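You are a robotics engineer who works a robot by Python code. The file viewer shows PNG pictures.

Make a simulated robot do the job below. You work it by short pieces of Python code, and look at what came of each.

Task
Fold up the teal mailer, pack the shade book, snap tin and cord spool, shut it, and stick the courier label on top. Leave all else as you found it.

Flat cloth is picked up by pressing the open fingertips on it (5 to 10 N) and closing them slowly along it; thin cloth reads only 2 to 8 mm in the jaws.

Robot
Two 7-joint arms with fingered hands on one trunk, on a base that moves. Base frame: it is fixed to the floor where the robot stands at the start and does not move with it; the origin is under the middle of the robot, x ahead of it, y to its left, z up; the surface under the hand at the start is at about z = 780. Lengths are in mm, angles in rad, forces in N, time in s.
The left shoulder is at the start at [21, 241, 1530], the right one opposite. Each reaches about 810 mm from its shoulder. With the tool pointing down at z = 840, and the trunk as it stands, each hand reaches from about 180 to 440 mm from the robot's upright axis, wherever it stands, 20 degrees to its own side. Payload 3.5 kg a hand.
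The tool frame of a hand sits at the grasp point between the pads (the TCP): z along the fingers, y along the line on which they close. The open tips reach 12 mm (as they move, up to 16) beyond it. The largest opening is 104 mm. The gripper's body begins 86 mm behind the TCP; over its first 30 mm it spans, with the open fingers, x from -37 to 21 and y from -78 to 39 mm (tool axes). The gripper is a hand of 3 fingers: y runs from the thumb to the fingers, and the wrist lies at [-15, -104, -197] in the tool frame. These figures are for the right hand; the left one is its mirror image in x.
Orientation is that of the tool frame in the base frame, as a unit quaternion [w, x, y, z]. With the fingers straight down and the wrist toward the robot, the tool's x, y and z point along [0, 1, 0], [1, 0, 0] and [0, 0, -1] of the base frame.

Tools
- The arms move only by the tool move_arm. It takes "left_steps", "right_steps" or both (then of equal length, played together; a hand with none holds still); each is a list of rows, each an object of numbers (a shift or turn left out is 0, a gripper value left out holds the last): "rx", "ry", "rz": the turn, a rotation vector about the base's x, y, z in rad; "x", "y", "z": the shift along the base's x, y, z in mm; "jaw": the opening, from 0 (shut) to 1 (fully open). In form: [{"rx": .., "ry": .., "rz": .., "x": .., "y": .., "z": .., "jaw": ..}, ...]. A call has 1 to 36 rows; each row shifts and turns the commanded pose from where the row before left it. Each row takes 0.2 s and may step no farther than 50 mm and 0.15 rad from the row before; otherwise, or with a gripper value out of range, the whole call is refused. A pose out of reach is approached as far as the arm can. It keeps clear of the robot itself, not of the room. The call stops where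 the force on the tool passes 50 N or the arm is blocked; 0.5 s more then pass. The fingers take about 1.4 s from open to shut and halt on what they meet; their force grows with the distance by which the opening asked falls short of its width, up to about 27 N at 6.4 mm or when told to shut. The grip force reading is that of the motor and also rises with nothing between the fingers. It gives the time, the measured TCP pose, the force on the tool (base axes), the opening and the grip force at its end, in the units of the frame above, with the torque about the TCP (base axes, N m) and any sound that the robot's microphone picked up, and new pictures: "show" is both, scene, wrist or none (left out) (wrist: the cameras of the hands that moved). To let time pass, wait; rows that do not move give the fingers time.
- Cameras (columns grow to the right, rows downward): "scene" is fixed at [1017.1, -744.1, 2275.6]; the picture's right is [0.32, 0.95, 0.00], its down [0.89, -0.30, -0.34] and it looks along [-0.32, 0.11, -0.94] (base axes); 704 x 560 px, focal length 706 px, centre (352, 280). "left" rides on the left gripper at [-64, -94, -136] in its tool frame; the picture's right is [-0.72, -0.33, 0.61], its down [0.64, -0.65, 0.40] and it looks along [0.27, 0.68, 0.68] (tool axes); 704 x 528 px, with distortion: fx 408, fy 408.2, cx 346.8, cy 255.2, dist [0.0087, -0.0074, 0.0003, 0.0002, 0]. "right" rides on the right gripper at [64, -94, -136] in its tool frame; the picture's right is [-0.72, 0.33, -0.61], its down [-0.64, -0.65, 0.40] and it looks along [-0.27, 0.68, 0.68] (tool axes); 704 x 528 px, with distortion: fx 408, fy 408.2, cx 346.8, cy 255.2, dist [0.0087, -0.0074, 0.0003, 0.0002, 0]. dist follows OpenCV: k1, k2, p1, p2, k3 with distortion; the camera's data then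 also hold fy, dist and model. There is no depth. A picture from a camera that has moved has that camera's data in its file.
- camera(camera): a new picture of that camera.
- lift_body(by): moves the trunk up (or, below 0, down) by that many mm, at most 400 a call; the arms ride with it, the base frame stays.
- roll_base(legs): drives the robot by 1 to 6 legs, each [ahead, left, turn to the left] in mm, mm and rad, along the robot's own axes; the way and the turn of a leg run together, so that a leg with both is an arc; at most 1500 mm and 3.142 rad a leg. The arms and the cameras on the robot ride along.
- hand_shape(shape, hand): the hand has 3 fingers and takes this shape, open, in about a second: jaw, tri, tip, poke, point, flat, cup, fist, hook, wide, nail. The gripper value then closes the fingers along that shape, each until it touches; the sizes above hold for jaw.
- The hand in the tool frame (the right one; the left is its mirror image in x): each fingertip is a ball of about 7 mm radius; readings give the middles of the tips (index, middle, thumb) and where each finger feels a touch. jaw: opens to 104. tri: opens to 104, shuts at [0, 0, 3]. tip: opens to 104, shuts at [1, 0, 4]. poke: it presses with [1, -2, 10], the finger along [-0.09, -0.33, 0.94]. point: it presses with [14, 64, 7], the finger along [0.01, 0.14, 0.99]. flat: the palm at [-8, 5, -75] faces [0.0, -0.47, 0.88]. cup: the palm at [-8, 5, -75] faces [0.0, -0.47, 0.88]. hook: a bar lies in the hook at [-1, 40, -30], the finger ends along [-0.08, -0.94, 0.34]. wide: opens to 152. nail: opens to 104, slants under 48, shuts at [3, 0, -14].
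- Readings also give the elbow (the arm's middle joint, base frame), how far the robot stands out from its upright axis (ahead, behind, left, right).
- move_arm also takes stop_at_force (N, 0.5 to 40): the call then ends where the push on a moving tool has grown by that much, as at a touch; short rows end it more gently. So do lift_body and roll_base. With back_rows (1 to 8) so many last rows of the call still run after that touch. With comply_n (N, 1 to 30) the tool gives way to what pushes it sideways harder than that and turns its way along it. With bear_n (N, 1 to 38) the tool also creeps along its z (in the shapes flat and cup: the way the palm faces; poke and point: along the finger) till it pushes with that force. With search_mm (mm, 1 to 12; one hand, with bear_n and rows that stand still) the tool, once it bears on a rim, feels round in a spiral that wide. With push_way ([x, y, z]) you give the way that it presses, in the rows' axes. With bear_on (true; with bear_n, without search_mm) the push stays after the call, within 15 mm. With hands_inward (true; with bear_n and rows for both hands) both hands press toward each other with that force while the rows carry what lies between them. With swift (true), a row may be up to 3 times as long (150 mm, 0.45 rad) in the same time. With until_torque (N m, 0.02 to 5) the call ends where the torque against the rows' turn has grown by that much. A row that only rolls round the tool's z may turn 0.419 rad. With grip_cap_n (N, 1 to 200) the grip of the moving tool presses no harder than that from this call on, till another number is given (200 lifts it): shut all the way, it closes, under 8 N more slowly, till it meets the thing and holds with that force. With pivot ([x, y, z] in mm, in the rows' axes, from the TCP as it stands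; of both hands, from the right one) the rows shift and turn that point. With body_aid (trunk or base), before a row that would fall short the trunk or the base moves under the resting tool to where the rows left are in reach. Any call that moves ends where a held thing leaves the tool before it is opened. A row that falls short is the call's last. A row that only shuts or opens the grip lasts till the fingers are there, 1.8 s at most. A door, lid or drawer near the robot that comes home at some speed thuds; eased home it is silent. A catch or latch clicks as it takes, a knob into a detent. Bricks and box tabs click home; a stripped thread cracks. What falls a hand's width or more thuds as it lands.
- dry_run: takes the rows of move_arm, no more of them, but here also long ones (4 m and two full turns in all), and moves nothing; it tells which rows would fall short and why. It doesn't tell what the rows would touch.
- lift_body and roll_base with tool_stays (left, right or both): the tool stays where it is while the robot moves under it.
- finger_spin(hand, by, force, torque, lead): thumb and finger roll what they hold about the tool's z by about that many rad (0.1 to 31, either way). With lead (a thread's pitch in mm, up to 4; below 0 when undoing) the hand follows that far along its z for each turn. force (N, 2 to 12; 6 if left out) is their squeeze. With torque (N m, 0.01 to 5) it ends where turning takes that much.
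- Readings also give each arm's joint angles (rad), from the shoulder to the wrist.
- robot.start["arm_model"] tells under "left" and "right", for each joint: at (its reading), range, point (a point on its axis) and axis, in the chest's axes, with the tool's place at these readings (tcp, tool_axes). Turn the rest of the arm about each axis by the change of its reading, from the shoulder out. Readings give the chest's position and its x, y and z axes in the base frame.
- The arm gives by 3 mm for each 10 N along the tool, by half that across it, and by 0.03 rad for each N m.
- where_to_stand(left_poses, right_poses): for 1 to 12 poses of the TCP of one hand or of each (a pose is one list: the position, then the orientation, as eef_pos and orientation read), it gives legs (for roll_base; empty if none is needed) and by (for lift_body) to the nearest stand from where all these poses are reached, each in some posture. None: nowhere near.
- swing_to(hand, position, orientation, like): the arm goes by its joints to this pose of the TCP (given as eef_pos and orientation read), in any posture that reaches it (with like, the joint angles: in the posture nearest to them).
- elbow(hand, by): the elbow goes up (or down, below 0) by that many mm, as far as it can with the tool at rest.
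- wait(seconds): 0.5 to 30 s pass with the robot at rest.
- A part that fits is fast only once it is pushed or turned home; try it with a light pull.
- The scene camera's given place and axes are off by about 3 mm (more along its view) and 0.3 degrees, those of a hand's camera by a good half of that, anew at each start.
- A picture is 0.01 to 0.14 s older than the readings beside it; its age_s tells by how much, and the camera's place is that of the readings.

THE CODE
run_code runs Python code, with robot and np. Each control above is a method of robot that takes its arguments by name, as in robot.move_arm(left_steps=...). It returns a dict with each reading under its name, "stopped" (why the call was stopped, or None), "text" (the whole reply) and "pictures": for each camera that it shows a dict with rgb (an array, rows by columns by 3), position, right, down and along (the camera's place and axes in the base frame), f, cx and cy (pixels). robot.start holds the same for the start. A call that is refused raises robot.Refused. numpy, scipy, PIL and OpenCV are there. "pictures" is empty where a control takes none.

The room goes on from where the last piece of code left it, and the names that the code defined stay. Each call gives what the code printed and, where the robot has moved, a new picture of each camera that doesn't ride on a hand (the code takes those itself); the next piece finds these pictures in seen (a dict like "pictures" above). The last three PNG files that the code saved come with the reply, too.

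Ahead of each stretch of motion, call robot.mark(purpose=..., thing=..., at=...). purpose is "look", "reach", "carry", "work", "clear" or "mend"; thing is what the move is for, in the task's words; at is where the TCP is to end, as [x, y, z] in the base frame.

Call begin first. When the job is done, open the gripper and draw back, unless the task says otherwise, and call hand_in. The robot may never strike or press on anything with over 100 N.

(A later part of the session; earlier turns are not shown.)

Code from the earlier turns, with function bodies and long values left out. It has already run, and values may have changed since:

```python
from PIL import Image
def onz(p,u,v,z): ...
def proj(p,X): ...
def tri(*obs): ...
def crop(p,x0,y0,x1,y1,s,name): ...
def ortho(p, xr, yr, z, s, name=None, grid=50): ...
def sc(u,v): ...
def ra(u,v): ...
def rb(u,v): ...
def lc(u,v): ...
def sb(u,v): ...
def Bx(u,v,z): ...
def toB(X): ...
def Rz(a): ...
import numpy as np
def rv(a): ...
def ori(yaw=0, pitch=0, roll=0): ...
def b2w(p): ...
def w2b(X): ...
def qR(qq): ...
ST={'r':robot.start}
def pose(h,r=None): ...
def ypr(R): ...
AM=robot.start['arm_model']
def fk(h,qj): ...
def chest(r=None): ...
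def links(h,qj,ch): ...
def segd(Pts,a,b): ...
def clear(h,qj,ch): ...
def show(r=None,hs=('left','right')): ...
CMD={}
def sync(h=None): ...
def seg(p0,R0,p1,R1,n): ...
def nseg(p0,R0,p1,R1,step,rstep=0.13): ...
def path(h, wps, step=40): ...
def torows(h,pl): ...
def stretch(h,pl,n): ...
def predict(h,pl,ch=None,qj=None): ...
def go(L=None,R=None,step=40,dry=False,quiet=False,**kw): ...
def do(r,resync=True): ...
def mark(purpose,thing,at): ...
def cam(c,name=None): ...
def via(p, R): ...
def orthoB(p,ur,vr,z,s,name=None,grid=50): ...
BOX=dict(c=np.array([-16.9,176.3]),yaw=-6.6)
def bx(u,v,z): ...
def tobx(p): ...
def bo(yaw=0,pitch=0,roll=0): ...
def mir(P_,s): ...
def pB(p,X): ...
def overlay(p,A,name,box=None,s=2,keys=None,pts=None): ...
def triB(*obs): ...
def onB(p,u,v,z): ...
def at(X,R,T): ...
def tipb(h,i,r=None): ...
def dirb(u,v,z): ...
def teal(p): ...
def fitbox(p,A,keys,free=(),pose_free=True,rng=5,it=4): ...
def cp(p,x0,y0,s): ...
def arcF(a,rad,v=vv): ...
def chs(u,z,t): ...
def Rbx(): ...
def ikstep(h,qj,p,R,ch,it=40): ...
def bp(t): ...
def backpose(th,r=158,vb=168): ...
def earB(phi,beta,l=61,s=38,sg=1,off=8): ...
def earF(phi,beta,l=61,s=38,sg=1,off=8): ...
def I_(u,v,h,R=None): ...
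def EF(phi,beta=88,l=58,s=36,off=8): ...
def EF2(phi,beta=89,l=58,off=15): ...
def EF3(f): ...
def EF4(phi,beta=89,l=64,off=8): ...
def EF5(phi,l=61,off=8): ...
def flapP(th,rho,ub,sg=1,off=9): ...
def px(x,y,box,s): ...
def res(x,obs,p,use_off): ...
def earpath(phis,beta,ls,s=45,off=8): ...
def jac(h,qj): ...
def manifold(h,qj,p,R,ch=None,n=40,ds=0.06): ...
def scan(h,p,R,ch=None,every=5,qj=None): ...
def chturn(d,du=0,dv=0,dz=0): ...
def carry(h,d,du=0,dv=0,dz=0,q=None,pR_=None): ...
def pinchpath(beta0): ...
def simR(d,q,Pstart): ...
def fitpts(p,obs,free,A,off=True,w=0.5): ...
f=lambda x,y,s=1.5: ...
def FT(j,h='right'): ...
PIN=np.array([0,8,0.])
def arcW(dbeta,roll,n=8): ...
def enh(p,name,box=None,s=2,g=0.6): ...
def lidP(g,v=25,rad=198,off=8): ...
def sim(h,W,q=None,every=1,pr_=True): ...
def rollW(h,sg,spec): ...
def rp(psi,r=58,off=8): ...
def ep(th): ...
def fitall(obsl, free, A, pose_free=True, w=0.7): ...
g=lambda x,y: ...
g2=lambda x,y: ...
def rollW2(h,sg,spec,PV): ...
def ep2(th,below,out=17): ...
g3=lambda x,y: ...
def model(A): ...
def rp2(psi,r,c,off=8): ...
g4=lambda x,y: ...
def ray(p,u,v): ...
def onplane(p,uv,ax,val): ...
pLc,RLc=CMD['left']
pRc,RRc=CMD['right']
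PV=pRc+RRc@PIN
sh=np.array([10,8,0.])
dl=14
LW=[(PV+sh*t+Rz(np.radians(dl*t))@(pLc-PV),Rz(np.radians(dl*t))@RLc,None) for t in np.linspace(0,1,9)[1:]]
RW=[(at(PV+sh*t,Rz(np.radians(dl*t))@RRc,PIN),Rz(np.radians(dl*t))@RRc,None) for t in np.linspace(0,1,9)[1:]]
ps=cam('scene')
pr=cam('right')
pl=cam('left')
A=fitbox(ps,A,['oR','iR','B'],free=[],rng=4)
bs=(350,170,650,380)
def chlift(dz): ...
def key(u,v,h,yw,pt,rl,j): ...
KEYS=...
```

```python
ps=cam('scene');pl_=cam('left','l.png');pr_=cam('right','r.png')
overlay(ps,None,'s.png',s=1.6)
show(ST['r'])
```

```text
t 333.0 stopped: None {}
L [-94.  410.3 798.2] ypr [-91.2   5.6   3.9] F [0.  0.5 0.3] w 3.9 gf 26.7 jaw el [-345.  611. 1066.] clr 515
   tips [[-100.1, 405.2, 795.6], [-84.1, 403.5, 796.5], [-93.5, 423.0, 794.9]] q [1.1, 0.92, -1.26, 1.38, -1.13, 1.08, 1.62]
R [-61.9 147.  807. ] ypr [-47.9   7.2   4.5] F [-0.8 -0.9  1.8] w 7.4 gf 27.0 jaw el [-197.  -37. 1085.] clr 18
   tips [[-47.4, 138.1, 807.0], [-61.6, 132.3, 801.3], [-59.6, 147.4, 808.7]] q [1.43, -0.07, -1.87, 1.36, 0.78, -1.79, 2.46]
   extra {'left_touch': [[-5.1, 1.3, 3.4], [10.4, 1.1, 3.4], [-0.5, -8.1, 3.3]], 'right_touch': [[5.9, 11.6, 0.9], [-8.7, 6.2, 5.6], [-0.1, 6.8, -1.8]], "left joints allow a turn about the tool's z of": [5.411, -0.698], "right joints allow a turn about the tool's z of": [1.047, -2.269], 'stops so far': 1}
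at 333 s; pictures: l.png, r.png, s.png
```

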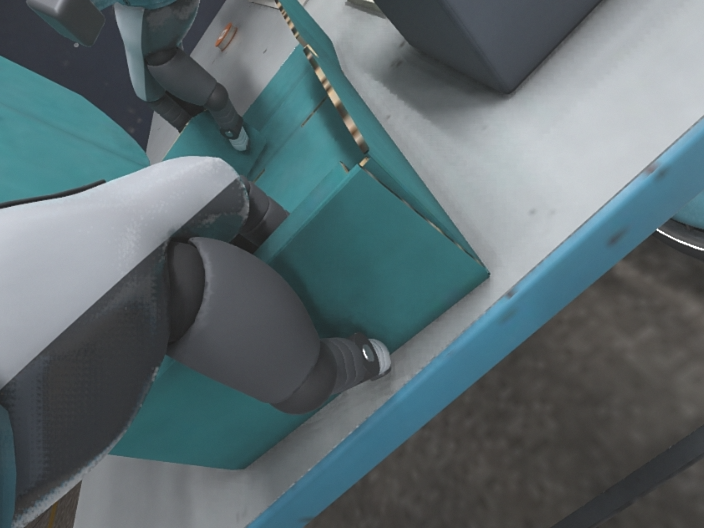

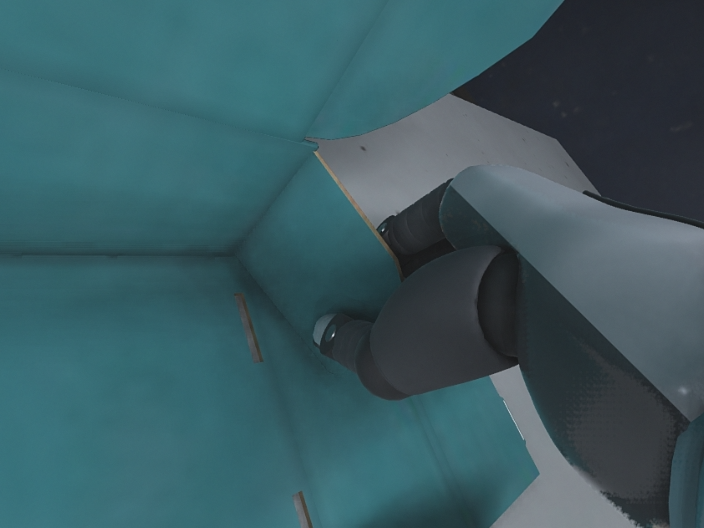

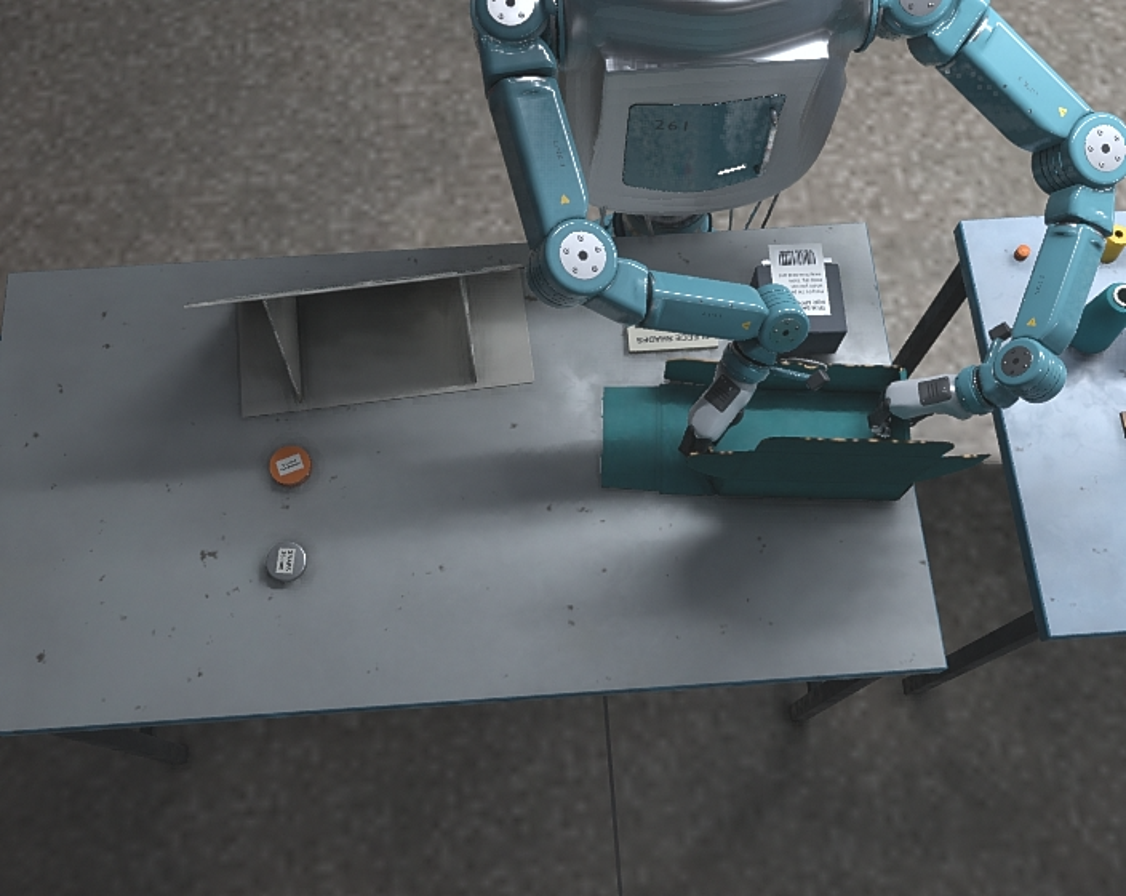

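```python
p,R=pose('right');scan('right',p,R,every=4)
mark('work','teal mailer: back right ear',p)
r=do(robot.elbow(hand='right',by=130))
```

```text
el [-211.   38. 1194.] wr [-170.  222.  988.] clr 133 e 0 [ 1.86 -0.37 -2.49  1.36  1.45 -1.29  2.71]
  el [-201.   18. 1176.] wr [-170.  222.  988.] clr 112 e 0 [ 1.79 -0.29 -2.37  1.36  1.32 -1.41  2.69]
  el [-195.   -0. 1155.] wr [-170.  222.  988.] clr 89 e 0 [ 1.7  -0.22 -2.25  1.36  1.19 -1.52  2.65]
  el [-192.  -16. 1132.] wr [-170.  222.  988.] clr 64 e 0 [ 1.61 -0.15 -2.12  1.36  1.06 -1.62  2.6 ]
  el [-193.  -29. 1108.] wr [-170.  222.  988.] clr 40 e 0 [ 1.52 -0.11 -2.    1.36  0.92 -1.72  2.54]
  el [-198.  -39. 1084.] wr [-170.  223.  988.] clr 17 e 0 [ 1.43 -0.07 -1.87  1.36  0.78 -1.8   2.47]
  el [-206.  -46. 1060.] wr [-170.  222.  988.] clr -1 e 0 [ 1.33 -0.05 -1.75  1.36  0.63 -1.87  2.38]
  el [-216.  -49. 1037.] wr [-170.  222.  988.] clr -9 e 0 [ 1.24 -0.03 -1.63  1.36  0.49 -1.92  2.29]
  el [-229.  -50. 1016.] wr [-170.  222.  988.] clr -8 e 0 [ 1.14 -0.03 -1.51  1.36  0.33 -1.96  2.19]
  el [-243.  -48.  996.] wr [-170.  222.  988.] clr -5 e 0 [ 1.05 -0.05 -1.39  1.36  0.18 -1.99  2.09]
  el [-243.  -48.  996.] wr [-170.  222.  988.] clr -5 e 0 [ 1.05 -0.05 -1.39  1.36  0.18 -1.99  2.09]
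t 334.4 stopped: None {}
L [-94.3 410.8 798.2] ypr [-91.2   5.6   3.9] F [ 0.6  1.4 -0.8] w 3.9 gf 26.5 jaw el [-345.  610. 1068.] clr 516
   tips [[-100.5, 405.6, 795.6], [-84.4, 403.9, 796.5], [-93.8, 423.4, 794.9]] q [1.09, 0.92, -1.26, 1.37, -1.13, 1.08, 1.61]
R [-61.9 146.8 806.8] ypr [-47.9   7.    4.9] F [ 0.2 -1.7 -0.3] w 7.4 gf 26.3 jaw el [-215.   44. 1200.] clr 143
   tips [[-47.9, 137.9, 808.6], [-61.9, 132.0, 801.5], [-59.7, 147.2, 808.5]] q [1.88, -0.41, -2.54, 1.35, 1.5, -1.23, 2.72]
   extra {'left_touch': [[-5.2, 1.3, 3.2], [11.5, 1.4, 3.8], [0.2, -8.2, 3.5]], 'right_touch': [[5.6, 12.0, 0.4], [-8.1, 6.0, 5.9], [0.2, 7.1, -0.8]], 'stops so far': 1}
at 334 s; pictures: scene
```

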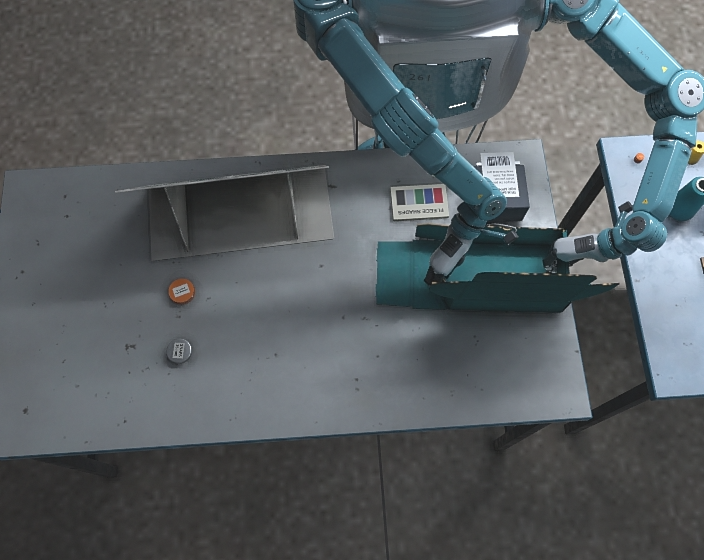

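```python
print([tipb('right',i) for i in range(3)],[tipb('left',i) for i in range(3)])
p,R=pose('right');print(tobx(p+R@FT(0.07)))
def K(u,v,h,yw,pt,rl,j,st=None):
    p,R_=key(u,v,h,yw,pt,rl,j);return (p,R_,j) if st is None else (p,R_,j,st)
def eB(phi,l=58,s=30,off=10):
    P_=earB(phi,89,l,s,-1,off);return P_[0],P_[1],P_[2]-781.2
for phi in (66,90,120,150,170,175): print(phi,np.round(eB(phi),1))
W=[K(*eB(76,s=27),-38,7,3,0.25),K(*eB(92),-28,7,2,0.42),K(*eB(110,off=12),-18,7,1,0.55),K(*eB(128,off=13),-9,8,0,0.68),K(*eB(146,off=13),-2,8,0,0.85),K(*eB(162,off=12),0,8,0,1.0)]
sim('right',W)
for w in W: print((tobx(w[0]+w[1]@np.array([0,-8-52*w[2],3]))-[0,0,781.2]).round())
```

```text
[array([  37.7, -150.6,  808.6]), array([  24.1, -157.4,  801.5]), array([  25.4, -142.1,  808.5])] [array([-31.3, 113.4, 795.6]), array([-15.2, 112.6, 796.5]), array([-25.8, 131.5, 794.9])]
[  29.40383654 -151.9334738   804.41018358]
66 [  32.6 -155.2   30.8]
90 [  23.5 -132.5   31. ]
120 [  26.3 -102.2   31. ]
150 [ 43.9 -77.3  30.7]
170 [ 61.6 -67.1  30.3]
175 [ 66.5 -65.6  30.3]
0 [  13. -132.   29.] camB [-115.  274.  937.] el [-217.   45. 1204.] toOther 172 sw 480 clr 144 e 0 [ 1.89 -0.4  -2.5   1.4   1.43 -1.24  2.67]
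1 [   6. -123.   30.] camB [-131.  280.  937.] el [-217.   45. 1207.] toOther 170 sw 473 clr 146 e 0 [ 1.9  -0.4  -2.48  1.44  1.38 -1.24  2.65]
2 [  -1. -115.   31.] camB [-147.  284.  938.] el [-218.   45. 1209.] toOther 170 sw 467 clr 147 e 0 [ 1.91 -0.4  -2.47  1.48  1.32 -1.23  2.63]
3 [  -6. -108.   31.] camB [-160.  287.  937.] el [-218.   46. 1211.] toOther 172 sw 461 clr 148 e 0 [ 1.91 -0.4  -2.46  1.51  1.27 -1.21  2.6 ]
4 [ -10. -101.   30.] camB [-172.  289.  936.] el [-218.   46. 1213.] toOther 175 sw 456 clr 149 e 0 [ 1.92 -0.4  -2.46  1.54  1.21 -1.18  2.58]
5 [-12. -94.  29.] camB [-182.  290.  934.] el [-218.   46. 1212.] toOther 178 sw 453 clr 149 e 0 [ 1.91 -0.4  -2.46  1.56  1.16 -1.17  2.55]
6 [-14. -88.  28.] camB [-191.  290.  931.] el [-218.   46. 1211.] toOther 182 sw 451 clr 149 e 0 [ 1.91 -0.4  -2.46  1.57  1.1  -1.16  2.52]
7 [-13. -77.  27.] camB [-199.  289.  930.] el [-218.   45. 1214.] toOther 188 sw 448 clr 150 e 0 [ 1.92 -0.4  -2.48  1.59  1.02 -1.09  2.49]
8 [ -7. -69.  26.] camB [-195.  293.  929.] el [-218.   45. 1210.] toOther 182 sw 455 clr 147 e 0 [ 1.91 -0.4  -2.48  1.55  1.   -1.06  2.44]
[  -3. -119.   24.]
[ -27. -101.   24.]
[-44. -89.  23.]
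[-56. -81.  19.]
[-64. -76.  17.]
[-66. -69.  14.]
at 334 s; pictures: none, as the robot has not moved
```

```python
mark('work','teal mailer: hold it down',pose('left')[0])
r=robot.move_arm(left_steps=[{},{},{}],bear_n=18,bear_on=True);ST['r']=r;sync('left');show(r,('left',))
W=[K(*eB(78,s=27),-37,7,3,0.25),K(*eB(94),-27,7,2,0.4),K(*eB(111,off=12),-18,7,1,0.5),K(*eB(128,off=13),-9,8,0,0.6),K(*eB(146,off=13),-2,8,0,0.76),K(*eB(160,off=12),0,8,0,0.92)]
mark('work','teal mailer: back right ear',W[-1][0])
r=go(R=W,stop_at_force=8,show='wrist')
Image.fromarray(r['pictures']['right']['rgb']).save('r.png');pl_=cam('left','l.png')
print([tipb('right',i) for i in range(3)],[tipb('left',i) for i in range(3)])
```

```text
t 335.1 stopped: None {}
L [-93.6 410.9 796.1] ypr [-91.2   5.7   4.4] F [-4.8  5.  17.7] w 4.0 gf 27.1 jaw el [-342.  612. 1067.] clr 516
   tips [[-99.1, 406.9, 793.2], [-83.7, 404.0, 794.5], [-93.1, 423.5, 792.8]] q [1.09, 0.91, -1.26, 1.36, -1.12, 1.07, 1.6]
   extra {'left_mean force': [-2.17, 4.36, 11.72], 'left_still pressing with': 18, 'left_touch': [[-5.0, 0.2, 2.6], [11.5, 0.9, 2.9], [0.0, -8.6, 3.5]], 'right_mean force': [0.41, -1.18, -0.08], 'right_touch': [[6.3, 12.0, 1.1], [-8.3, 5.6, 5.9], [-0.8, 6.5, -0.6]], "left joints allow a turn about the tool's z of": [5.585, -0.698], 'stops so far': 1}
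t 339.1 stopped: None {}
R [-82.9 222.2 807.6] ypr [-3.3  8.  -0.1] F [-0.   0.1 -0.5] w 95.0 gf 0.2 jaw el [-191.  -12. 1152.] clr 82
   tips [[-31.4, 225.1, 810.1], [-30.0, 208.7, 811.0], [-137.5, 224.7, 796.5]] q [1.69, -0.18, -2.2, 1.55, 0.77, -1.32, 2.21]
   extra {'left_still pressing with': 18, 'left_touch': [[-5.0, 0.3, 3.0], [10.5, 1.5, 1.9], [-0.2, -9.3, 3.2]], 'right_touch': [None, [-7.9, 69.5, -9.7], None], "right joints allow a turn about the tool's z of": [1.047, -2.793], 'stops so far': 1}
[array([ 48.8, -62.5, 810.1]), array([ 51.2, -78.8, 811. ]), array([-57.1, -69.5, 796.5])] [array([-28.6, 112.8, 793. ]), array([-12.3, 111.4, 793.8]), array([-23.7, 129.7, 792.6])]
at 339 s; pictures: scene, r.png, l.png
```

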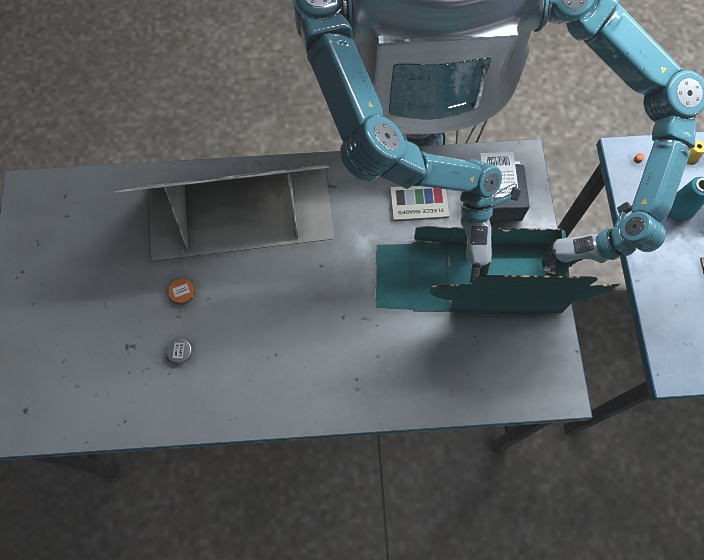

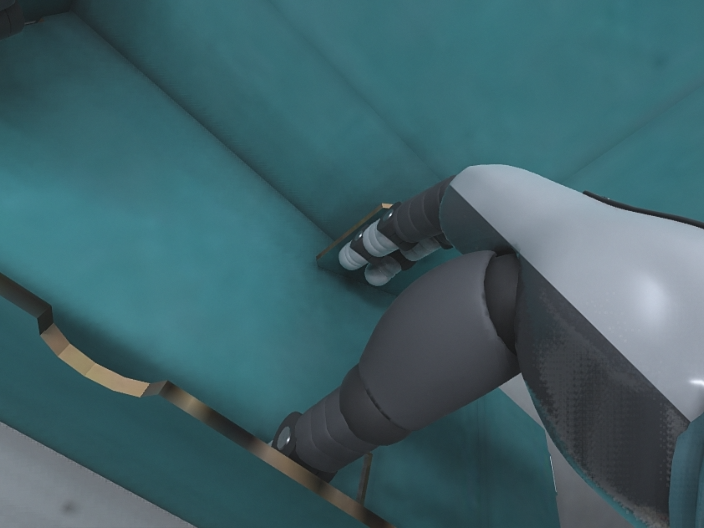

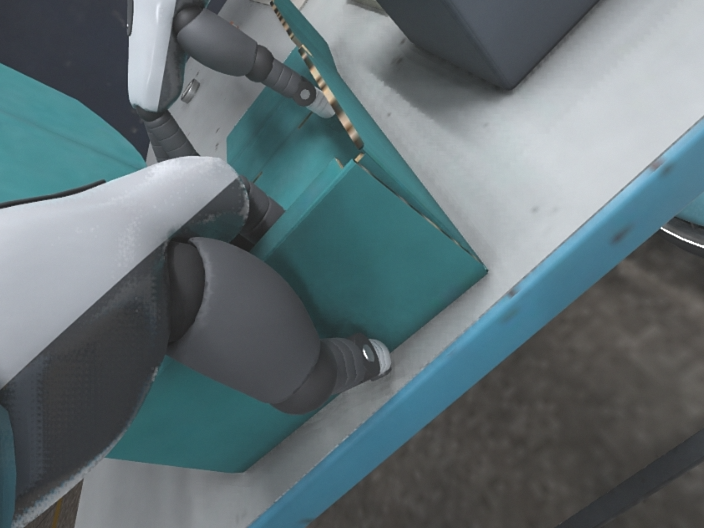

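```python
ps=seen['scene'];pr_=r['pictures']['right']
A=fitbox(ps,A,['oR','iR','B'],free=[])
A['eBR']=158
overlay(ps,A,'s.png',box=(360,190,640,330),s=4,keys=['oR','iR','B','F','eFR','lid','tuck','dR','dL'])
overlay(pr_,A,'r.png',s=1.5,keys=['eBR','B','base','F','lid'])
print([tipb('right',i) for i in range(3)])
```

```text
fit [-73.8 289.8] -2.45 {} n 33 rms 0.4
[array([ 45.1, -62.9, 810.1]), array([ 47.3, -79.2, 811. ]), array([-60.9, -67.8, 796.5])]
at 339 s; pictures: s.png, r.png
```

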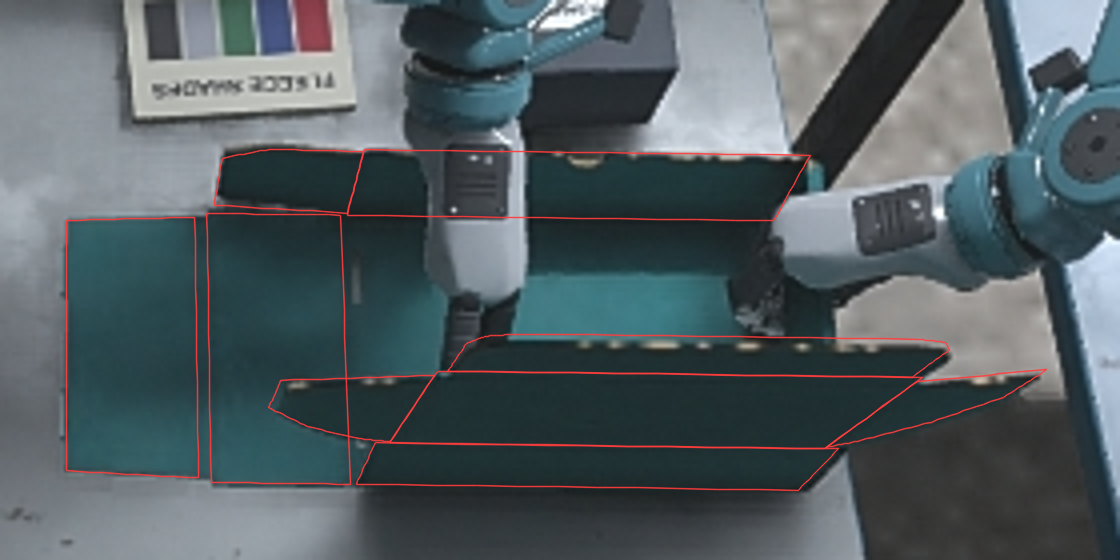

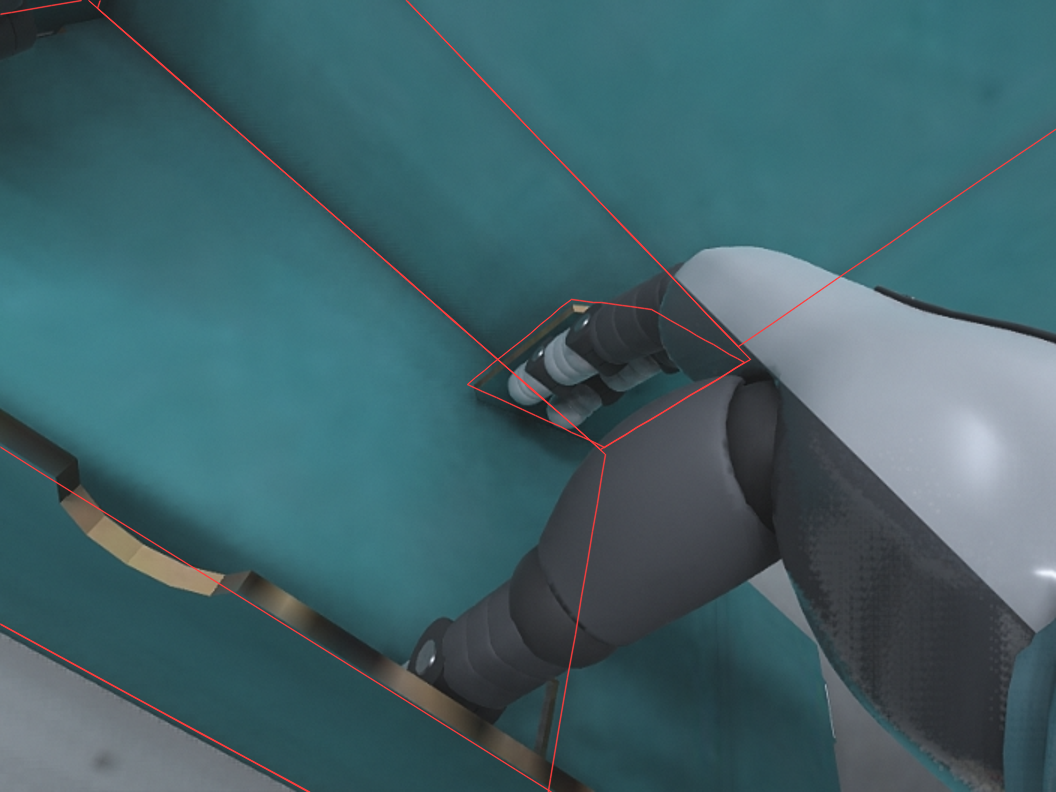

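```python
W=[K(58,-64,30,0,8,0,1.0,14),K(68,-62,30,0,8,0,1.0,10)]
r=go(R=W,stop_at_force=3.5,show='wrist')
pr_=r['pictures']['right'];ps=cam('scene')
A=fitbox(ps,A,['oR','iR','B'],free=[])
A['eBR']=175
overlay(pr_,A,'r.png',s=1.5,keys=['eBR','B','base','F','lid'])
print([tipb('right',i) for i in range(3)])
```

```text
t 340.4 stopped: None {}
R [-66.  230.5 807.2] ypr [-2.4  8.2 -0.1] F [-2.1  1.8  0.7] w 95.8 gf 0.0 jaw el [-191.  -14. 1133.] clr 65
   tips [[-8.6, 234.2, 812.6], [-9.4, 216.5, 811.2], [-124.9, 232.9, 796.3]] q [1.62, -0.16, -2.13, 1.47, 0.72, -1.32, 2.09]
   extra {'left_still pressing with': 18, 'left_touch': [[-4.2, 0.9, 2.2], [11.6, 0.8, 2.3], [0.1, -8.4, 3.4]], 'right_touch': [None, [-10.3, 72.5, -9.7], None], "right joints allow a turn about the tool's z of": [0.873, -2.443], 'stops so far': 1}
fit [-70.5 289.3] -2.55 {} n 29 rms 0.34
[array([ 64.3, -52.3, 812.6]), array([ 64.2, -70.1, 811.2]), array([-51.9, -58.8, 796.3])]
at 341 s; pictures: scene, r.png
```

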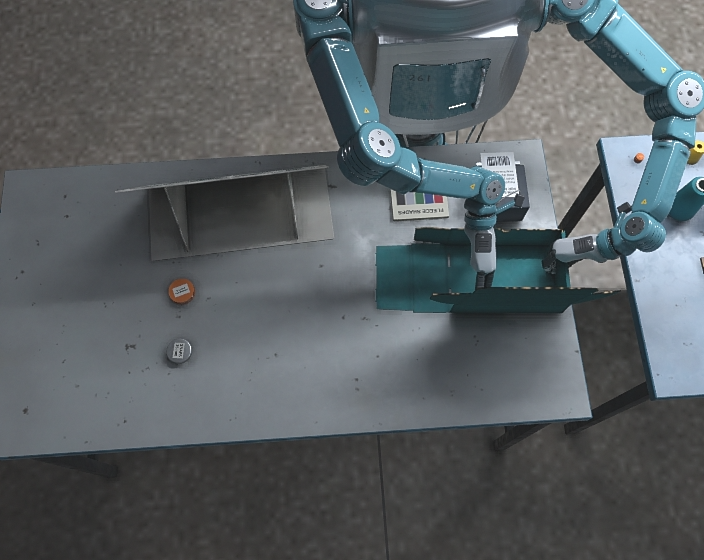

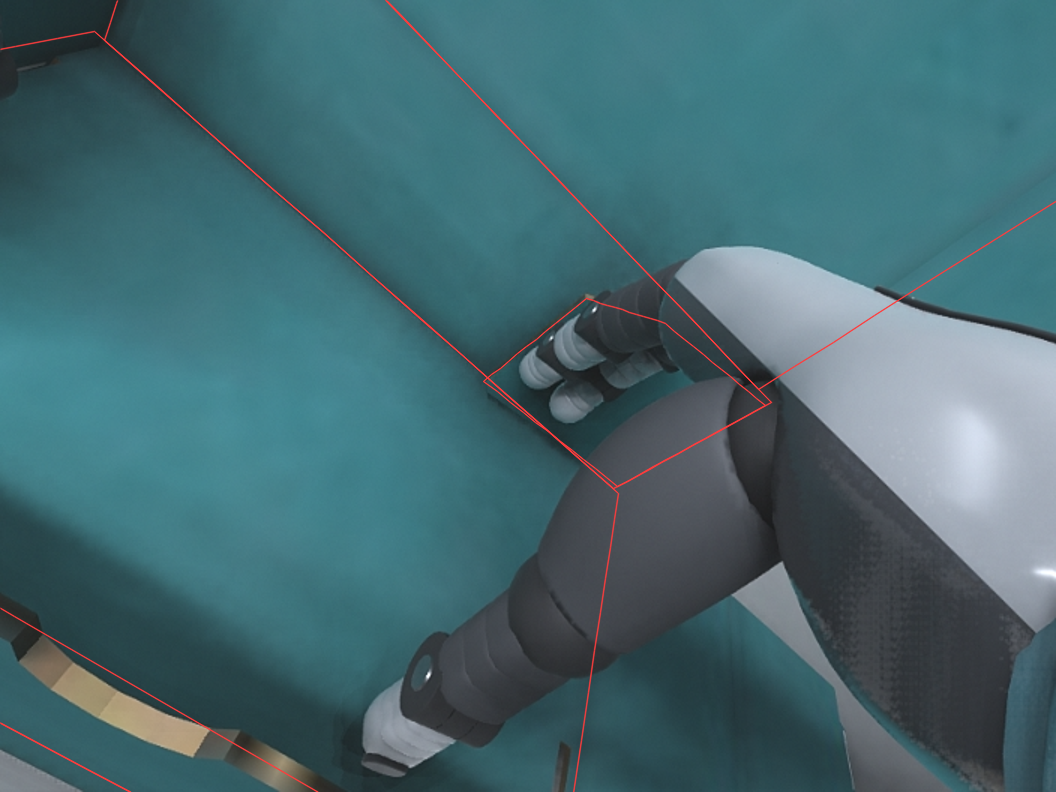

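```python
def eF(phi,l=58,s=25,off=10):
    P_=earF(phi,86,l,s,-1,off);return P_[0],P_[1],P_[2]-781.2
W1=[K(52,-63,62,0,6,0,0.95),K(25,-80,105,0,0,0,0.95),K(-60,-150,112,0,-4,0,0.95,48),K(-115,-184,85,0,-6,0,0.95,48),K(-116,-184,28,0,-6,0,0.95)]
q=sim('right',W1)
for w in (W1[1],W1[2],W1[4]): 
    print('--');scan('right',w[0],w[1],qj=q,every=5)
```

```text
0 [ -4. -61.  60.] camB [-182.  298.  966.] el [-187.  -27. 1158.] toOther 184 sw 450 clr 79 e 0 [ 1.7  -0.12 -2.06  1.57  0.8  -1.36  2.07]
1 [-18. -69.  84.] camB [-189.  290.  996.] el [-183.  -41. 1176.] toOther 207 sw 432 clr 89 e 0 [ 1.76 -0.07 -2.01  1.67  0.88 -1.39  2.04]
2 [-31. -77. 108.] camB [-196.  281. 1026.] el [-181.  -55. 1193.] toOther 227 sw 417 clr 99 e 0 [ 1.81 -0.02 -1.95  1.75  0.97 -1.41  2.02]
3 [ -60. -101.  112.] camB [-222.  259. 1031.] el [-179.  -72. 1199.] toOther 252 sw 383 clr 102 e 0 [ 1.83  0.04 -1.95  1.91  0.97 -1.46  2.09]
4 [ -88. -124.  116.] camB [-248.  237. 1037.] el [-178.  -88. 1203.] toOther 280 sw 350 clr 105 e 0 [ 1.84  0.09 -1.94  2.05  0.98 -1.51  2.16]
5 [-116. -147.  119.] camB [-274.  215. 1043.] el [-178. -102. 1206.] toOther 310 sw 316 clr 100 e 0 [ 1.85  0.14 -1.94  2.19  0.99 -1.55  2.24]
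6 [-143. -164.  107.] camB [-300.  199. 1032.] el [-177. -105. 1196.] toOther 335 sw 292 clr 88 e 0 [ 1.82  0.15 -1.98  2.29  0.96 -1.59  2.33]
7 [-171. -181.   94.] camB [-325.  183. 1021.] el [-176. -105. 1184.] toOther 361 sw 270 clr 76 e 0 [ 1.78  0.15 -2.02  2.38  0.92 -1.63  2.42]
8 [-171. -182.   66.] camB [-326.  183.  992.] el [-177. -100. 1165.] toOther 362 sw 281 clr 57 e 0 [ 1.73  0.13 -2.09  2.34  0.83 -1.61  2.44]
9 [-172. -182.   37.] camB [-326.  183.  964.] el [-178.  -95. 1145.] toOther 355 sw 294 clr 40 e 0 [ 1.67  0.11 -2.16  2.28  0.76 -1.58  2.45]
--
  el [-247.   39. 1311.] wr [-210.  203. 1087.] clr 202 e 0 [ 2.31 -0.38 -2.43  1.75  1.36 -0.81  2.3 ]
  el [-220.    8. 1288.] wr [-210.  203. 1087.] clr 181 e 0 [ 2.18 -0.26 -2.31  1.75  1.26 -0.99  2.24]
  el [-199.  -19. 1257.] wr [-210.  203. 1087.] clr 154 e 0 [ 2.05 -0.15 -2.18  1.75  1.15 -1.16  2.17]
  el [-186.  -42. 1220.] wr [-210.  203. 1087.] clr 123 e 0 [ 1.91 -0.06 -2.05  1.75  1.04 -1.31  2.08]
  el [-179.  -59. 1180.] wr [-210.  203. 1087.] clr 88 e 0 [ 1.76 -0.   -1.91  1.75  0.93 -1.46  1.99]
  el [-181.  -71. 1138.] wr [-210.  203. 1087.] clr 50 e 0 [ 1.61  0.04 -1.76  1.75  0.8  -1.59  1.88]
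  el [-188.  -76. 1097.] wr [-210.  203. 1087.] clr 12 e 0 [ 1.46  0.06 -1.61  1.75  0.67 -1.7   1.76]
  el [-202.  -75. 1059.] wr [-210.  203. 1087.] clr -24 e 0 [ 1.31  0.05 -1.47  1.75  0.52 -1.79  1.62]
  el [-220.  -70. 1024.] wr [-210.  203. 1087.] clr -28 e 0 [ 1.17  0.03 -1.33  1.75  0.37 -1.85  1.48]
  el [-242.  -59.  993.] wr [-210.  203. 1087.] clr -17 e 0 [ 1.03 -0.01 -1.2   1.75  0.21 -1.9   1.32]
  el [-268.  -44.  968.] wr [-210.  203. 1087.] clr 1 e 0 [ 0.9  -0.07 -1.08  1.75  0.04 -1.92  1.16]
  el [-296.  -25.  948.] wr [-210.  203. 1087.] clr 23 e 0 [ 0.78 -0.15 -0.96  1.75 -0.14 -1.91  1.  ]
  el [-314.  -12.  940.] wr [-210.  203. 1087.] clr 40 e 0 [ 0.71 -0.2  -0.89  1.75 -0.24 -1.89  0.9 ]
--
  el [-286.   35. 1366.] wr [-284.  136. 1105.] clr 191 e 0 [ 2.55 -0.37 -2.41  2.19  1.22 -0.71  2.68]
  el [-250.   -0. 1347.] wr [-284.  136. 1105.] clr 190 e 0 [ 2.42 -0.23 -2.34  2.19  1.2  -0.9   2.58]
  el [-220.  -34. 1317.] wr [-284.  136. 1105.] clr 175 e 0 [ 2.27 -0.11 -2.25  2.19  1.16 -1.09  2.49]
  el [-197.  -64. 1280.] wr [-284.  136. 1105.] clr 152 e 0 [ 2.12  0.   -2.14  2.19  1.11 -1.27  2.4 ]
  el [-183.  -89. 1237.] wr [-284.  136. 1105.] clr 123 e 0 [ 1.96  0.09 -2.03  2.19  1.04 -1.44  2.3 ]
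  el [-177. -108. 1190.] wr [-284.  136. 1105.] clr 89 e 0 [ 1.79  0.16 -1.9   2.19  0.97 -1.6   2.2 ]
  el [-179. -120. 1144.] wr [-284.  136. 1105.] clr 52 e 0 [ 1.63  0.2  -1.77  2.19  0.88 -1.75  2.09]
  el [-188. -127. 1098.] wr [-284.  136. 1105.] clr 10 e 0 [ 1.46  0.23 -1.63  2.19  0.77 -1.88  1.97]
  el [-199. -128. 1064.] wr [-284.  136. 1105.] clr -25 e 0 [ 1.33  0.23 -1.53  2.19  0.67 -1.97  1.86]
--
  el [-228.   35. 1275.] wr [-334.  104. 1026.] clr 155 e 0 [ 2.17 -0.37 -2.48  2.28  0.9  -1.03  2.96]
  el [-202.   -4. 1247.] wr [-334.  104. 1026.] clr 131 e 0 [ 2.04 -0.22 -2.41  2.28  0.89 -1.19  2.81]
  el [-184.  -42. 1212.] wr [-334.  104. 1026.] clr 100 e 0 [ 1.9  -0.08 -2.33  2.28  0.85 -1.35  2.68]
  el [-178.  -77. 1171.] wr [-334.  104. 1026.] clr 64 e 0 [ 1.76  0.04 -2.22  2.28  0.8  -1.5   2.54]
  el [-180. -106. 1128.] wr [-334.  104. 1026.] clr 25 e 0 [ 1.61  0.15 -2.11  2.28  0.72 -1.63  2.4 ]
  el [-192. -129. 1085.] wr [-334.  104. 1026.] clr -14 e 0 [ 1.45  0.23 -1.99  2.28  0.64 -1.75  2.25]
  el [-210. -146. 1045.] wr [-334.  104. 1026.] clr -46 e 0 [ 1.29  0.28 -1.85  2.28  0.54 -1.85  2.1 ]
  el [-234. -157. 1008.] wr [-334.  104. 1026.] clr -47 e 0 [ 1.12  0.32 -1.72  2.28  0.42 -1.93  1.94]
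  el [-262. -161.  974.] wr [-334.  104. 1026.] clr -42 e 0 [ 0.96  0.33 -1.58  2.28  0.3  -1.99  1.78]
  el [-262. -161.  974.] wr [-334.  104. 1026.] clr -42 e 0 [ 0.96  0.33 -1.58  2.28  0.3  -1.99  1.78]
at 341 s; pictures: none, as the robot has not moved
```

```python
mark('reach','teal mailer: front right ear',W1[-1][0])
r=robot.elbow(hand='right',by=90);ST['r']=r;show(r,('right',))
d=go(R=W1,dry=True)
if 'every row is in reach' in d['text'] and w2b(r['right_elbow'])[2]>1195:
    r=go(R=W1,show='wrist');pr_=r['pictures']['right'];ps=cam('scene')
    A['eBR']=85;A=fitbox(ps,A,['oR','iR','B'],free=[])
    overlay(pr_,A,'r.png',s=1.5,keys=['eBR','eFR','B','base','F','lid'])
    print([tipb('right',i) for i in range(3)])
```

```text
t 341.6 stopped: None {}
R [-66.4 230.9 806.9] ypr [-2.4  8.4  0.1] F [-1.8 -0.8 -0.3] w 100.9 gf 0.1 jaw el [-211.   46. 1204.] clr 142
   tips [[-9.0, 234.6, 812.4], [-6.7, 217.3, 811.5], [-125.3, 233.3, 795.9]] q [1.9, -0.4, -2.48, 1.47, 1.01, -1.02, 2.37]
   extra {'left_still pressing with': 18, 'left_touch': [[-5.2, 1.7, 2.7], [10.3, 1.4, 1.7], [0.0, -8.9, 3.4]], 'right_touch': [None, [-9.9, 73.1, -10.9], None], 'right hand out of reach, approached as far as the arm can': 'row 1', 'stops so far': 1}
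right pred clr [157, 168, 178, 184, 182, 176, 166, 158, 145, 133] maxerr 0 elbow [-2.03e+02 -1.00e+00  1.25e+03] q [ 2.05 -0.23 -2.42  2.28  0.89 -1.18  2.82] sh-wr 295
10 rows; right hand would fall short: row 8, 9, 10 (row 8: the arm would meet the robot's body; short by 7.0 mm and 0.0 rad; the last pose is in reach with the trunk moved by 50.0 mm; with body_aid the robot looks for a place from which the rows are in reach)
right fingertips at the last pose, as now bent (base frame): [[441.0, -373.0, 812.0], [437.0, -390.0, 810.0], [328.0, -340.0, 824.0]]
at 342 s; pictures: scene
```

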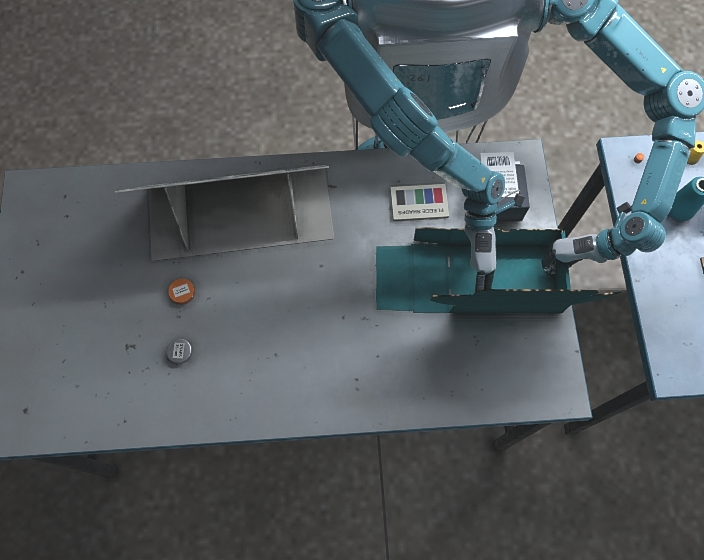

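```python
W1=[K(52,-63,62,0,6,0,0.95),K(25,-80,105,-5,0,0,0.9),K(-60,-150,115,-20,-7,0,0.8,48),K(-120,-182,88,-30,-11,0,0.8,48),K(-122,-184,32,-30,-11,0,0.8)]
q=sim('right',W1,every=2)
d=go(R=W1,dry=True)
if 'every row is in reach' in d['text']:
    mark('reach','teal mailer: front right ear',W1[-1][0])
    r=go(R=W1,show='wrist');pr_=r['pictures']['right'];ps=cam('scene')
    A['eBR']=85;A=fitbox(ps,A,['oR','iR','B'],free=[])
    overlay(pr_,A,'r.png',s=1.5,keys=['eBR','eFR','B','base','F','lid'])
    print([tipb('right',i) for i in range(3)])
```

```text
0 [ -5. -61.  60.] camB [-182.  298.  966.] el [-215.   34. 1235.] toOther 182 sw 451 clr 157 e 0 [ 2.01 -0.36 -2.41  1.57  1.09 -1.02  2.33]
2 [-28. -73. 109.] camB [-187.  294. 1026.] el [-217.   12. 1278.] toOther 218 sw 429 clr 176 e 0 [ 2.14 -0.27 -2.28  1.69  1.3  -1.06  2.25]
4 [ -79. -112.  119.] camB [-214.  267. 1044.] el [-218.   -8. 1299.] toOther 259 sw 385 clr 184 e 0 [ 2.21 -0.2  -2.22  1.9   1.41 -1.15  2.44]
6 [-132. -144.  113.] camB [-242.  241. 1043.] el [-217.  -17. 1302.] toOther 290 sw 347 clr 184 e 0 [ 2.21 -0.16 -2.18  2.07  1.47 -1.19  2.69]
8 [-161. -157.   73.] camB [-259.  229. 1005.] el [-210.   -4. 1275.] toOther 291 sw 337 clr 170 e 0 [ 2.12 -0.21 -2.24  2.11  1.41 -1.17  2.89]
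9 [-162. -158.   45.] camB [-260.  228.  977.] el [-207.    6. 1253.] toOther 283 sw 346 clr 159 e 0 [ 2.05 -0.25 -2.31  2.07  1.35 -1.15  2.93]
right pred clr [157, 167, 176, 180, 184, 187, 184, 180, 170, 159] maxerr 0 elbow [-207.    6. 1253.] q [ 2.05 -0.25 -2.31  2.07  1.35 -1.15  2.93] sh-wr 346
10 rows; every row is in reach
right fingertips at the last pose, as now bent (base frame): [[444.0, -380.0, 814.0], [432.0, -392.0, 812.0], [364.0, -296.0, 837.0]]
t 344.8 stopped: None {}
R [-237.9  137.9  828.4] ypr [-32.6 -10.8   0.2] F [-0.  -0.2 -0.9] w 83.8 gf 0.0 jaw el [-178.  -72. 1144.] clr 56
   tips [[-195.8, 118.2, 815.6], [-204.4, 103.1, 816.2], [-280.1, 164.5, 834.8]] q [1.65, 0.03, -2.01, 2.07, 1.1, -1.64, 2.75]
   extra {'left_still pressing with': 18, 'left_touch': [[-5.6, 1.2, 3.0], [10.7, 1.0, 2.6], [0.2, -9.3, 2.4]], "right joints allow a turn about the tool's z of": [0.524, -6.283], 'stops so far': 1}
fit [-70.2 289.4] -2.31 {} n 29 rms 0.35
[array([-118.6, -176.1,  815.6]), array([-126.6, -191.5,  816.2]), array([-204.7, -133.3,  834.8])]
at 345 s; pictures: scene, r.png
```

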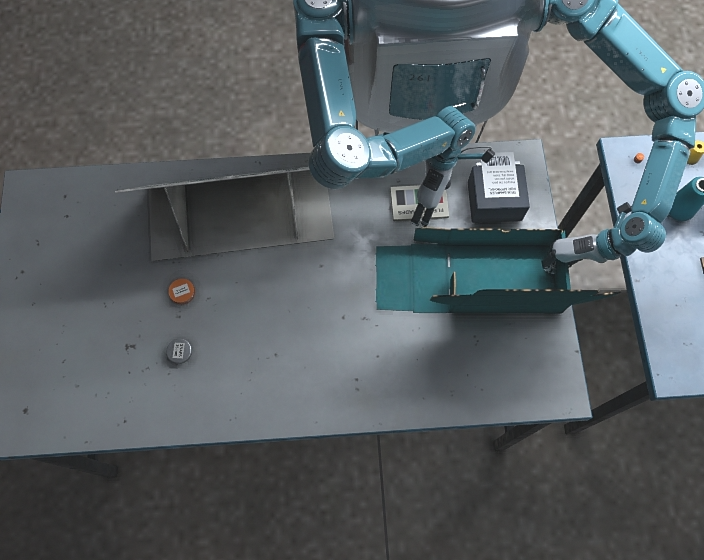

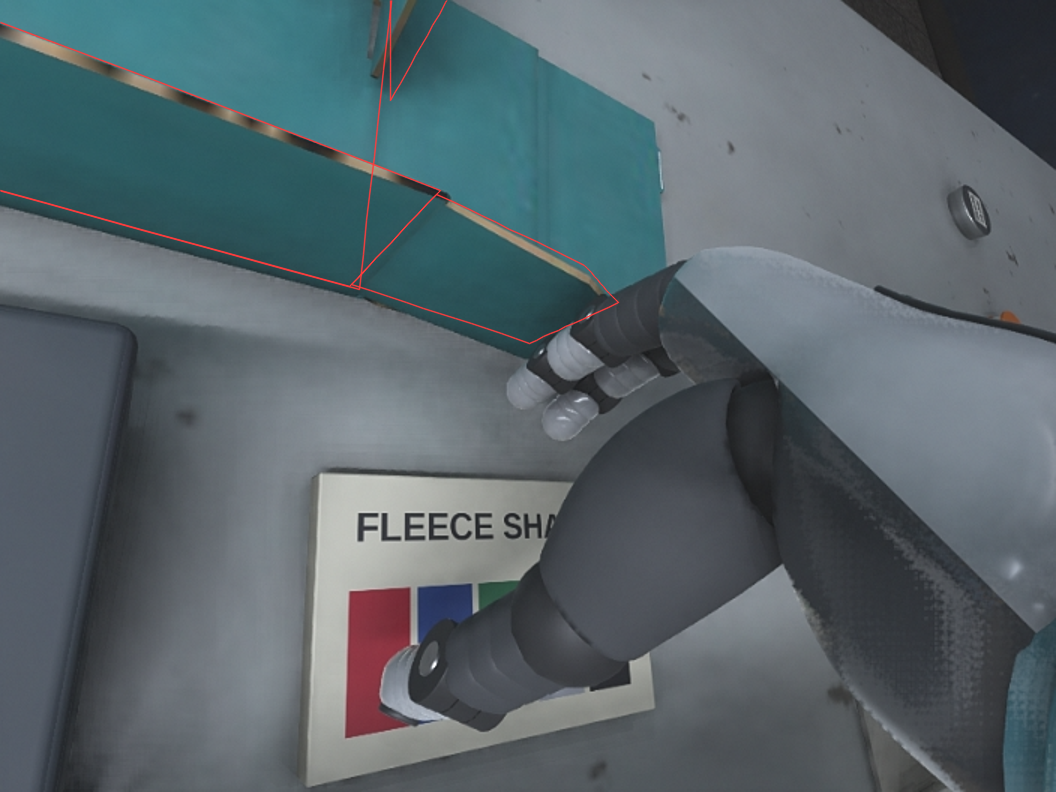

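```python
PBOOK=[pr_]
def nullstep(h,q,ds,ch):
    nv=np.linalg.svd(jac(h,q))[2][-1]
    if links(h,q+0.01*nv,ch)['el'][2]>links(h,q,ch)['el'][2]: nv=-nv
    return q+ds*nv
def simd(h,W,q=None,ds=0.08,up=0,ch=None,step=40):
    ch=ch or chest();q=np.array(ST['r'][h+'_joint angles'] if q is None else q,float);rg=np.array(AM[h]['range'])
    if up:
        p,R_=CMD[h];z0=links(h,q,ch)['el'][2]
        for k in range(80):
            q2,e=ikstep(h,nullstep(h,q,-0.04,ch),p,R_,ch)
            if (q2<rg[:,0]+0.03).any() or (q2>rg[:,1]-0.03).any() or q2[1]<-0.39: break
            q=q2
            if links(h,q,ch)['el'][2]>z0+up: break
        print('after raise',links(h,q,ch)['el'].round())
    out=[]
    for p,R_,j in path(h,W,step):
        q,e=ikstep(h,nullstep(h,q,ds,ch),p,R_,ch);Lk=links(h,q,ch);out.append((round(clear(h,q,ch)),round(Lk['el'][2]),round(Lk['wr'][0]),round(e)))
    print('clr,elz,wr_u,err',out,q.round(2));return q
W2=[K(*eF(14,l=56,s=30,off=20),-26,-9,0,0.8),K(*eF(45,l=54,s=28,off=17),-18,-6,0,0.8),K(*eF(75,l=54,s=28,off=17),-8,-3,0,0.8),K(*eF(105,l=54,s=28,off=16),2,0,0,0.78),K(*eF(135,l=54,s=28,off=12),12,0,0,0.7),K(*eF(158,l=54,s=28,off=9),17,0,0,0.52)]
for w in W2: print((tobx(w[0]+w[1]@FT(w[2]))-[0,0,781.2]).round(),'thumbB',(w[0]+w[1]@np.array([0,-8-52*w[2],3])).round(),(w[0]+w[1]@np.array([0,-70,-45])).round())
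simd('right',W2,up=120)
d=go(R=W2,dry=True)
```

```text
[ -89. -182.   30.] thumbB [-251.  160.  827.] [-262.  166.  877.]
[ -57. -173.   30.] thumbB [-225.  155.  822.] [-239.  161.  872.]
[ -35. -153.   31.] thumbB [-208.  158.  818.] [-225.  161.  867.]
[ -27. -124.   32.] thumbB [-198.  170.  814.] [-220.  170.  862.]
[-36. -93.  31.] thumbB [-197.  186.  813.] [-223.  182.  861.]
[-54. -76.  30.] thumbB [-195.  201.  812.] [-229.  192.  860.]
after raise [-218.   22. 1268.]
clr,elz,wr_u,err [(158, 1260, -278, 0), (149, 1252, -270, 0), (141, 1245, -261, 0), (134, 1238, -258, 0), (127, 1230, -254, 0), (121, 1221, -254, 0), (115, 1212, -254, 0), (109, 1204, -254, 0), (103, 1195, -254, 0), (96, 1184, -258, 0)] [ 1.8  -0.09 -2.23  1.89  0.74 -1.18  2.15]
right pred clr [60, 63, 65, 68, 70, 73, 76, 79, 82, 84] maxerr 0 elbow [-181.  -48. 1172.] q [ 1.76 -0.05 -2.19  1.89  0.72 -1.22  2.1 ] sh-wr 387
10 rows; every row is in reach
right fingertips at the last pose, as now bent (base frame): [[546.0, -292.0, 812.0], [545.0, -309.0, 813.0], [448.0, -294.0, 813.0]]
at 345 s; pictures: scene
```

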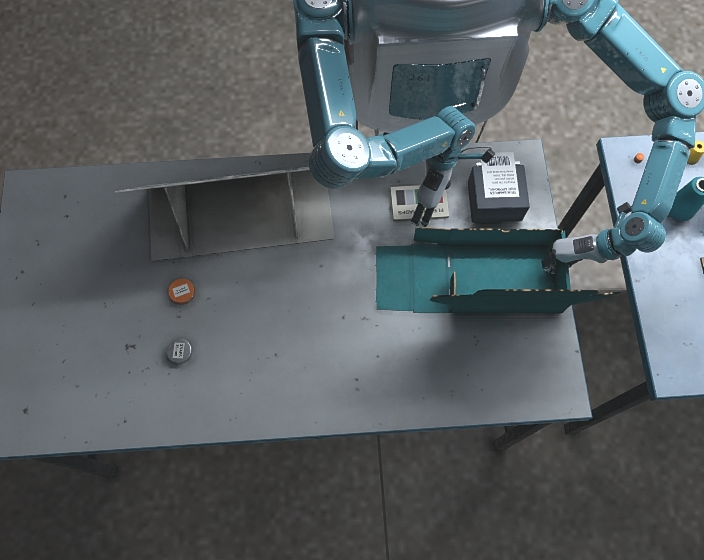

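```python
mark('work','teal mailer: front right ear',W2[-1][0])
r=robot.elbow(hand='right',by=120);ST['r']=r;show(r,('right',))
d=go(R=W2,dry=True)
if 'every row is in reach' in d['text'] and w2b(r['right_elbow'])[2]>1240:
    r=go(R=W2,show='wrist');pr_=r['pictures']['right'];ps=cam('scene')
    A['eBR']=90;A['eFR']=155;A=fitbox(ps,A,['oR','iR','B'],free=[])
    overlay(pr_,A,'r.png',s=1.5,keys=['eBR','eFR','B','base','F','lid'])
    print([tipb('right',i) for i in range(3)])
```

```text
t 346.1 stopped: None {}
R [-238.1  137.8  828.5] ypr [-32.6 -10.8   0.2] F [-0.1 -0.3  0.4] w 83.8 gf 0.1 jaw el [-211.   16. 1261.] clr 168
   tips [[-196.0, 118.2, 815.7], [-204.6, 103.0, 816.3], [-280.3, 164.4, 834.9]] q [2.09, -0.28, -2.33, 2.07, 1.36, -1.1, 2.94]
   extra {'left_still pressing with': 18, 'left_touch': [[-4.9, -0.2, 3.6], [11.3, 0.7, 2.5], [-0.2, -9.2, 3.1]], 'stops so far': 1}
right pred clr [159, 158, 156, 156, 156, 158, 160, 163, 165, 171] maxerr 0 elbow [-224.   39. 1257.] q [ 2.08 -0.38 -2.5   1.88  0.83 -0.86  2.51] sh-wr 389
10 rows; every row is in reach
right fingertips at the last pose, as now bent (base frame): [[546.0, -292.0, 812.0], [545.0, -309.0, 813.0], [448.0, -294.0, 813.0]]
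t 348.6 stopped: None {}
R [-158.8  210.8  814.4] ypr [14.7  0.4 -0.2] F [ 0.2 -0.2  0.8] w 64.7 gf 19.5 jaw el [-180.  -60. 1148.] clr 59
   tips [[-114.2, 229.2, 810.5], [-120.4, 210.2, 810.6], [-195.2, 201.8, 811.5]] q [1.66, 0.0, -2.1, 1.87, 0.66, -1.29, 2.0]
   extra {'left_still pressing with': 18, 'left_touch': [[-6.1, 0.6, 2.9], [10.8, 1.6, 1.7], [-0.1, -9.4, 2.4]], 'right_touch': [[12.2, 42.1, -29.6], None, None], "right joints allow a turn about the tool's z of": [1.745, -1.396], 'stops so far': 1}
fit [-71.9 289.2] -2.0 {} n 35 rms 0.52
[array([-40.2, -61.4, 810.5]), array([-45.7, -80.6, 810.6]), array([-120.2,  -91.6,  811.5])]
at 349 s; pictures: scene, r.png
```

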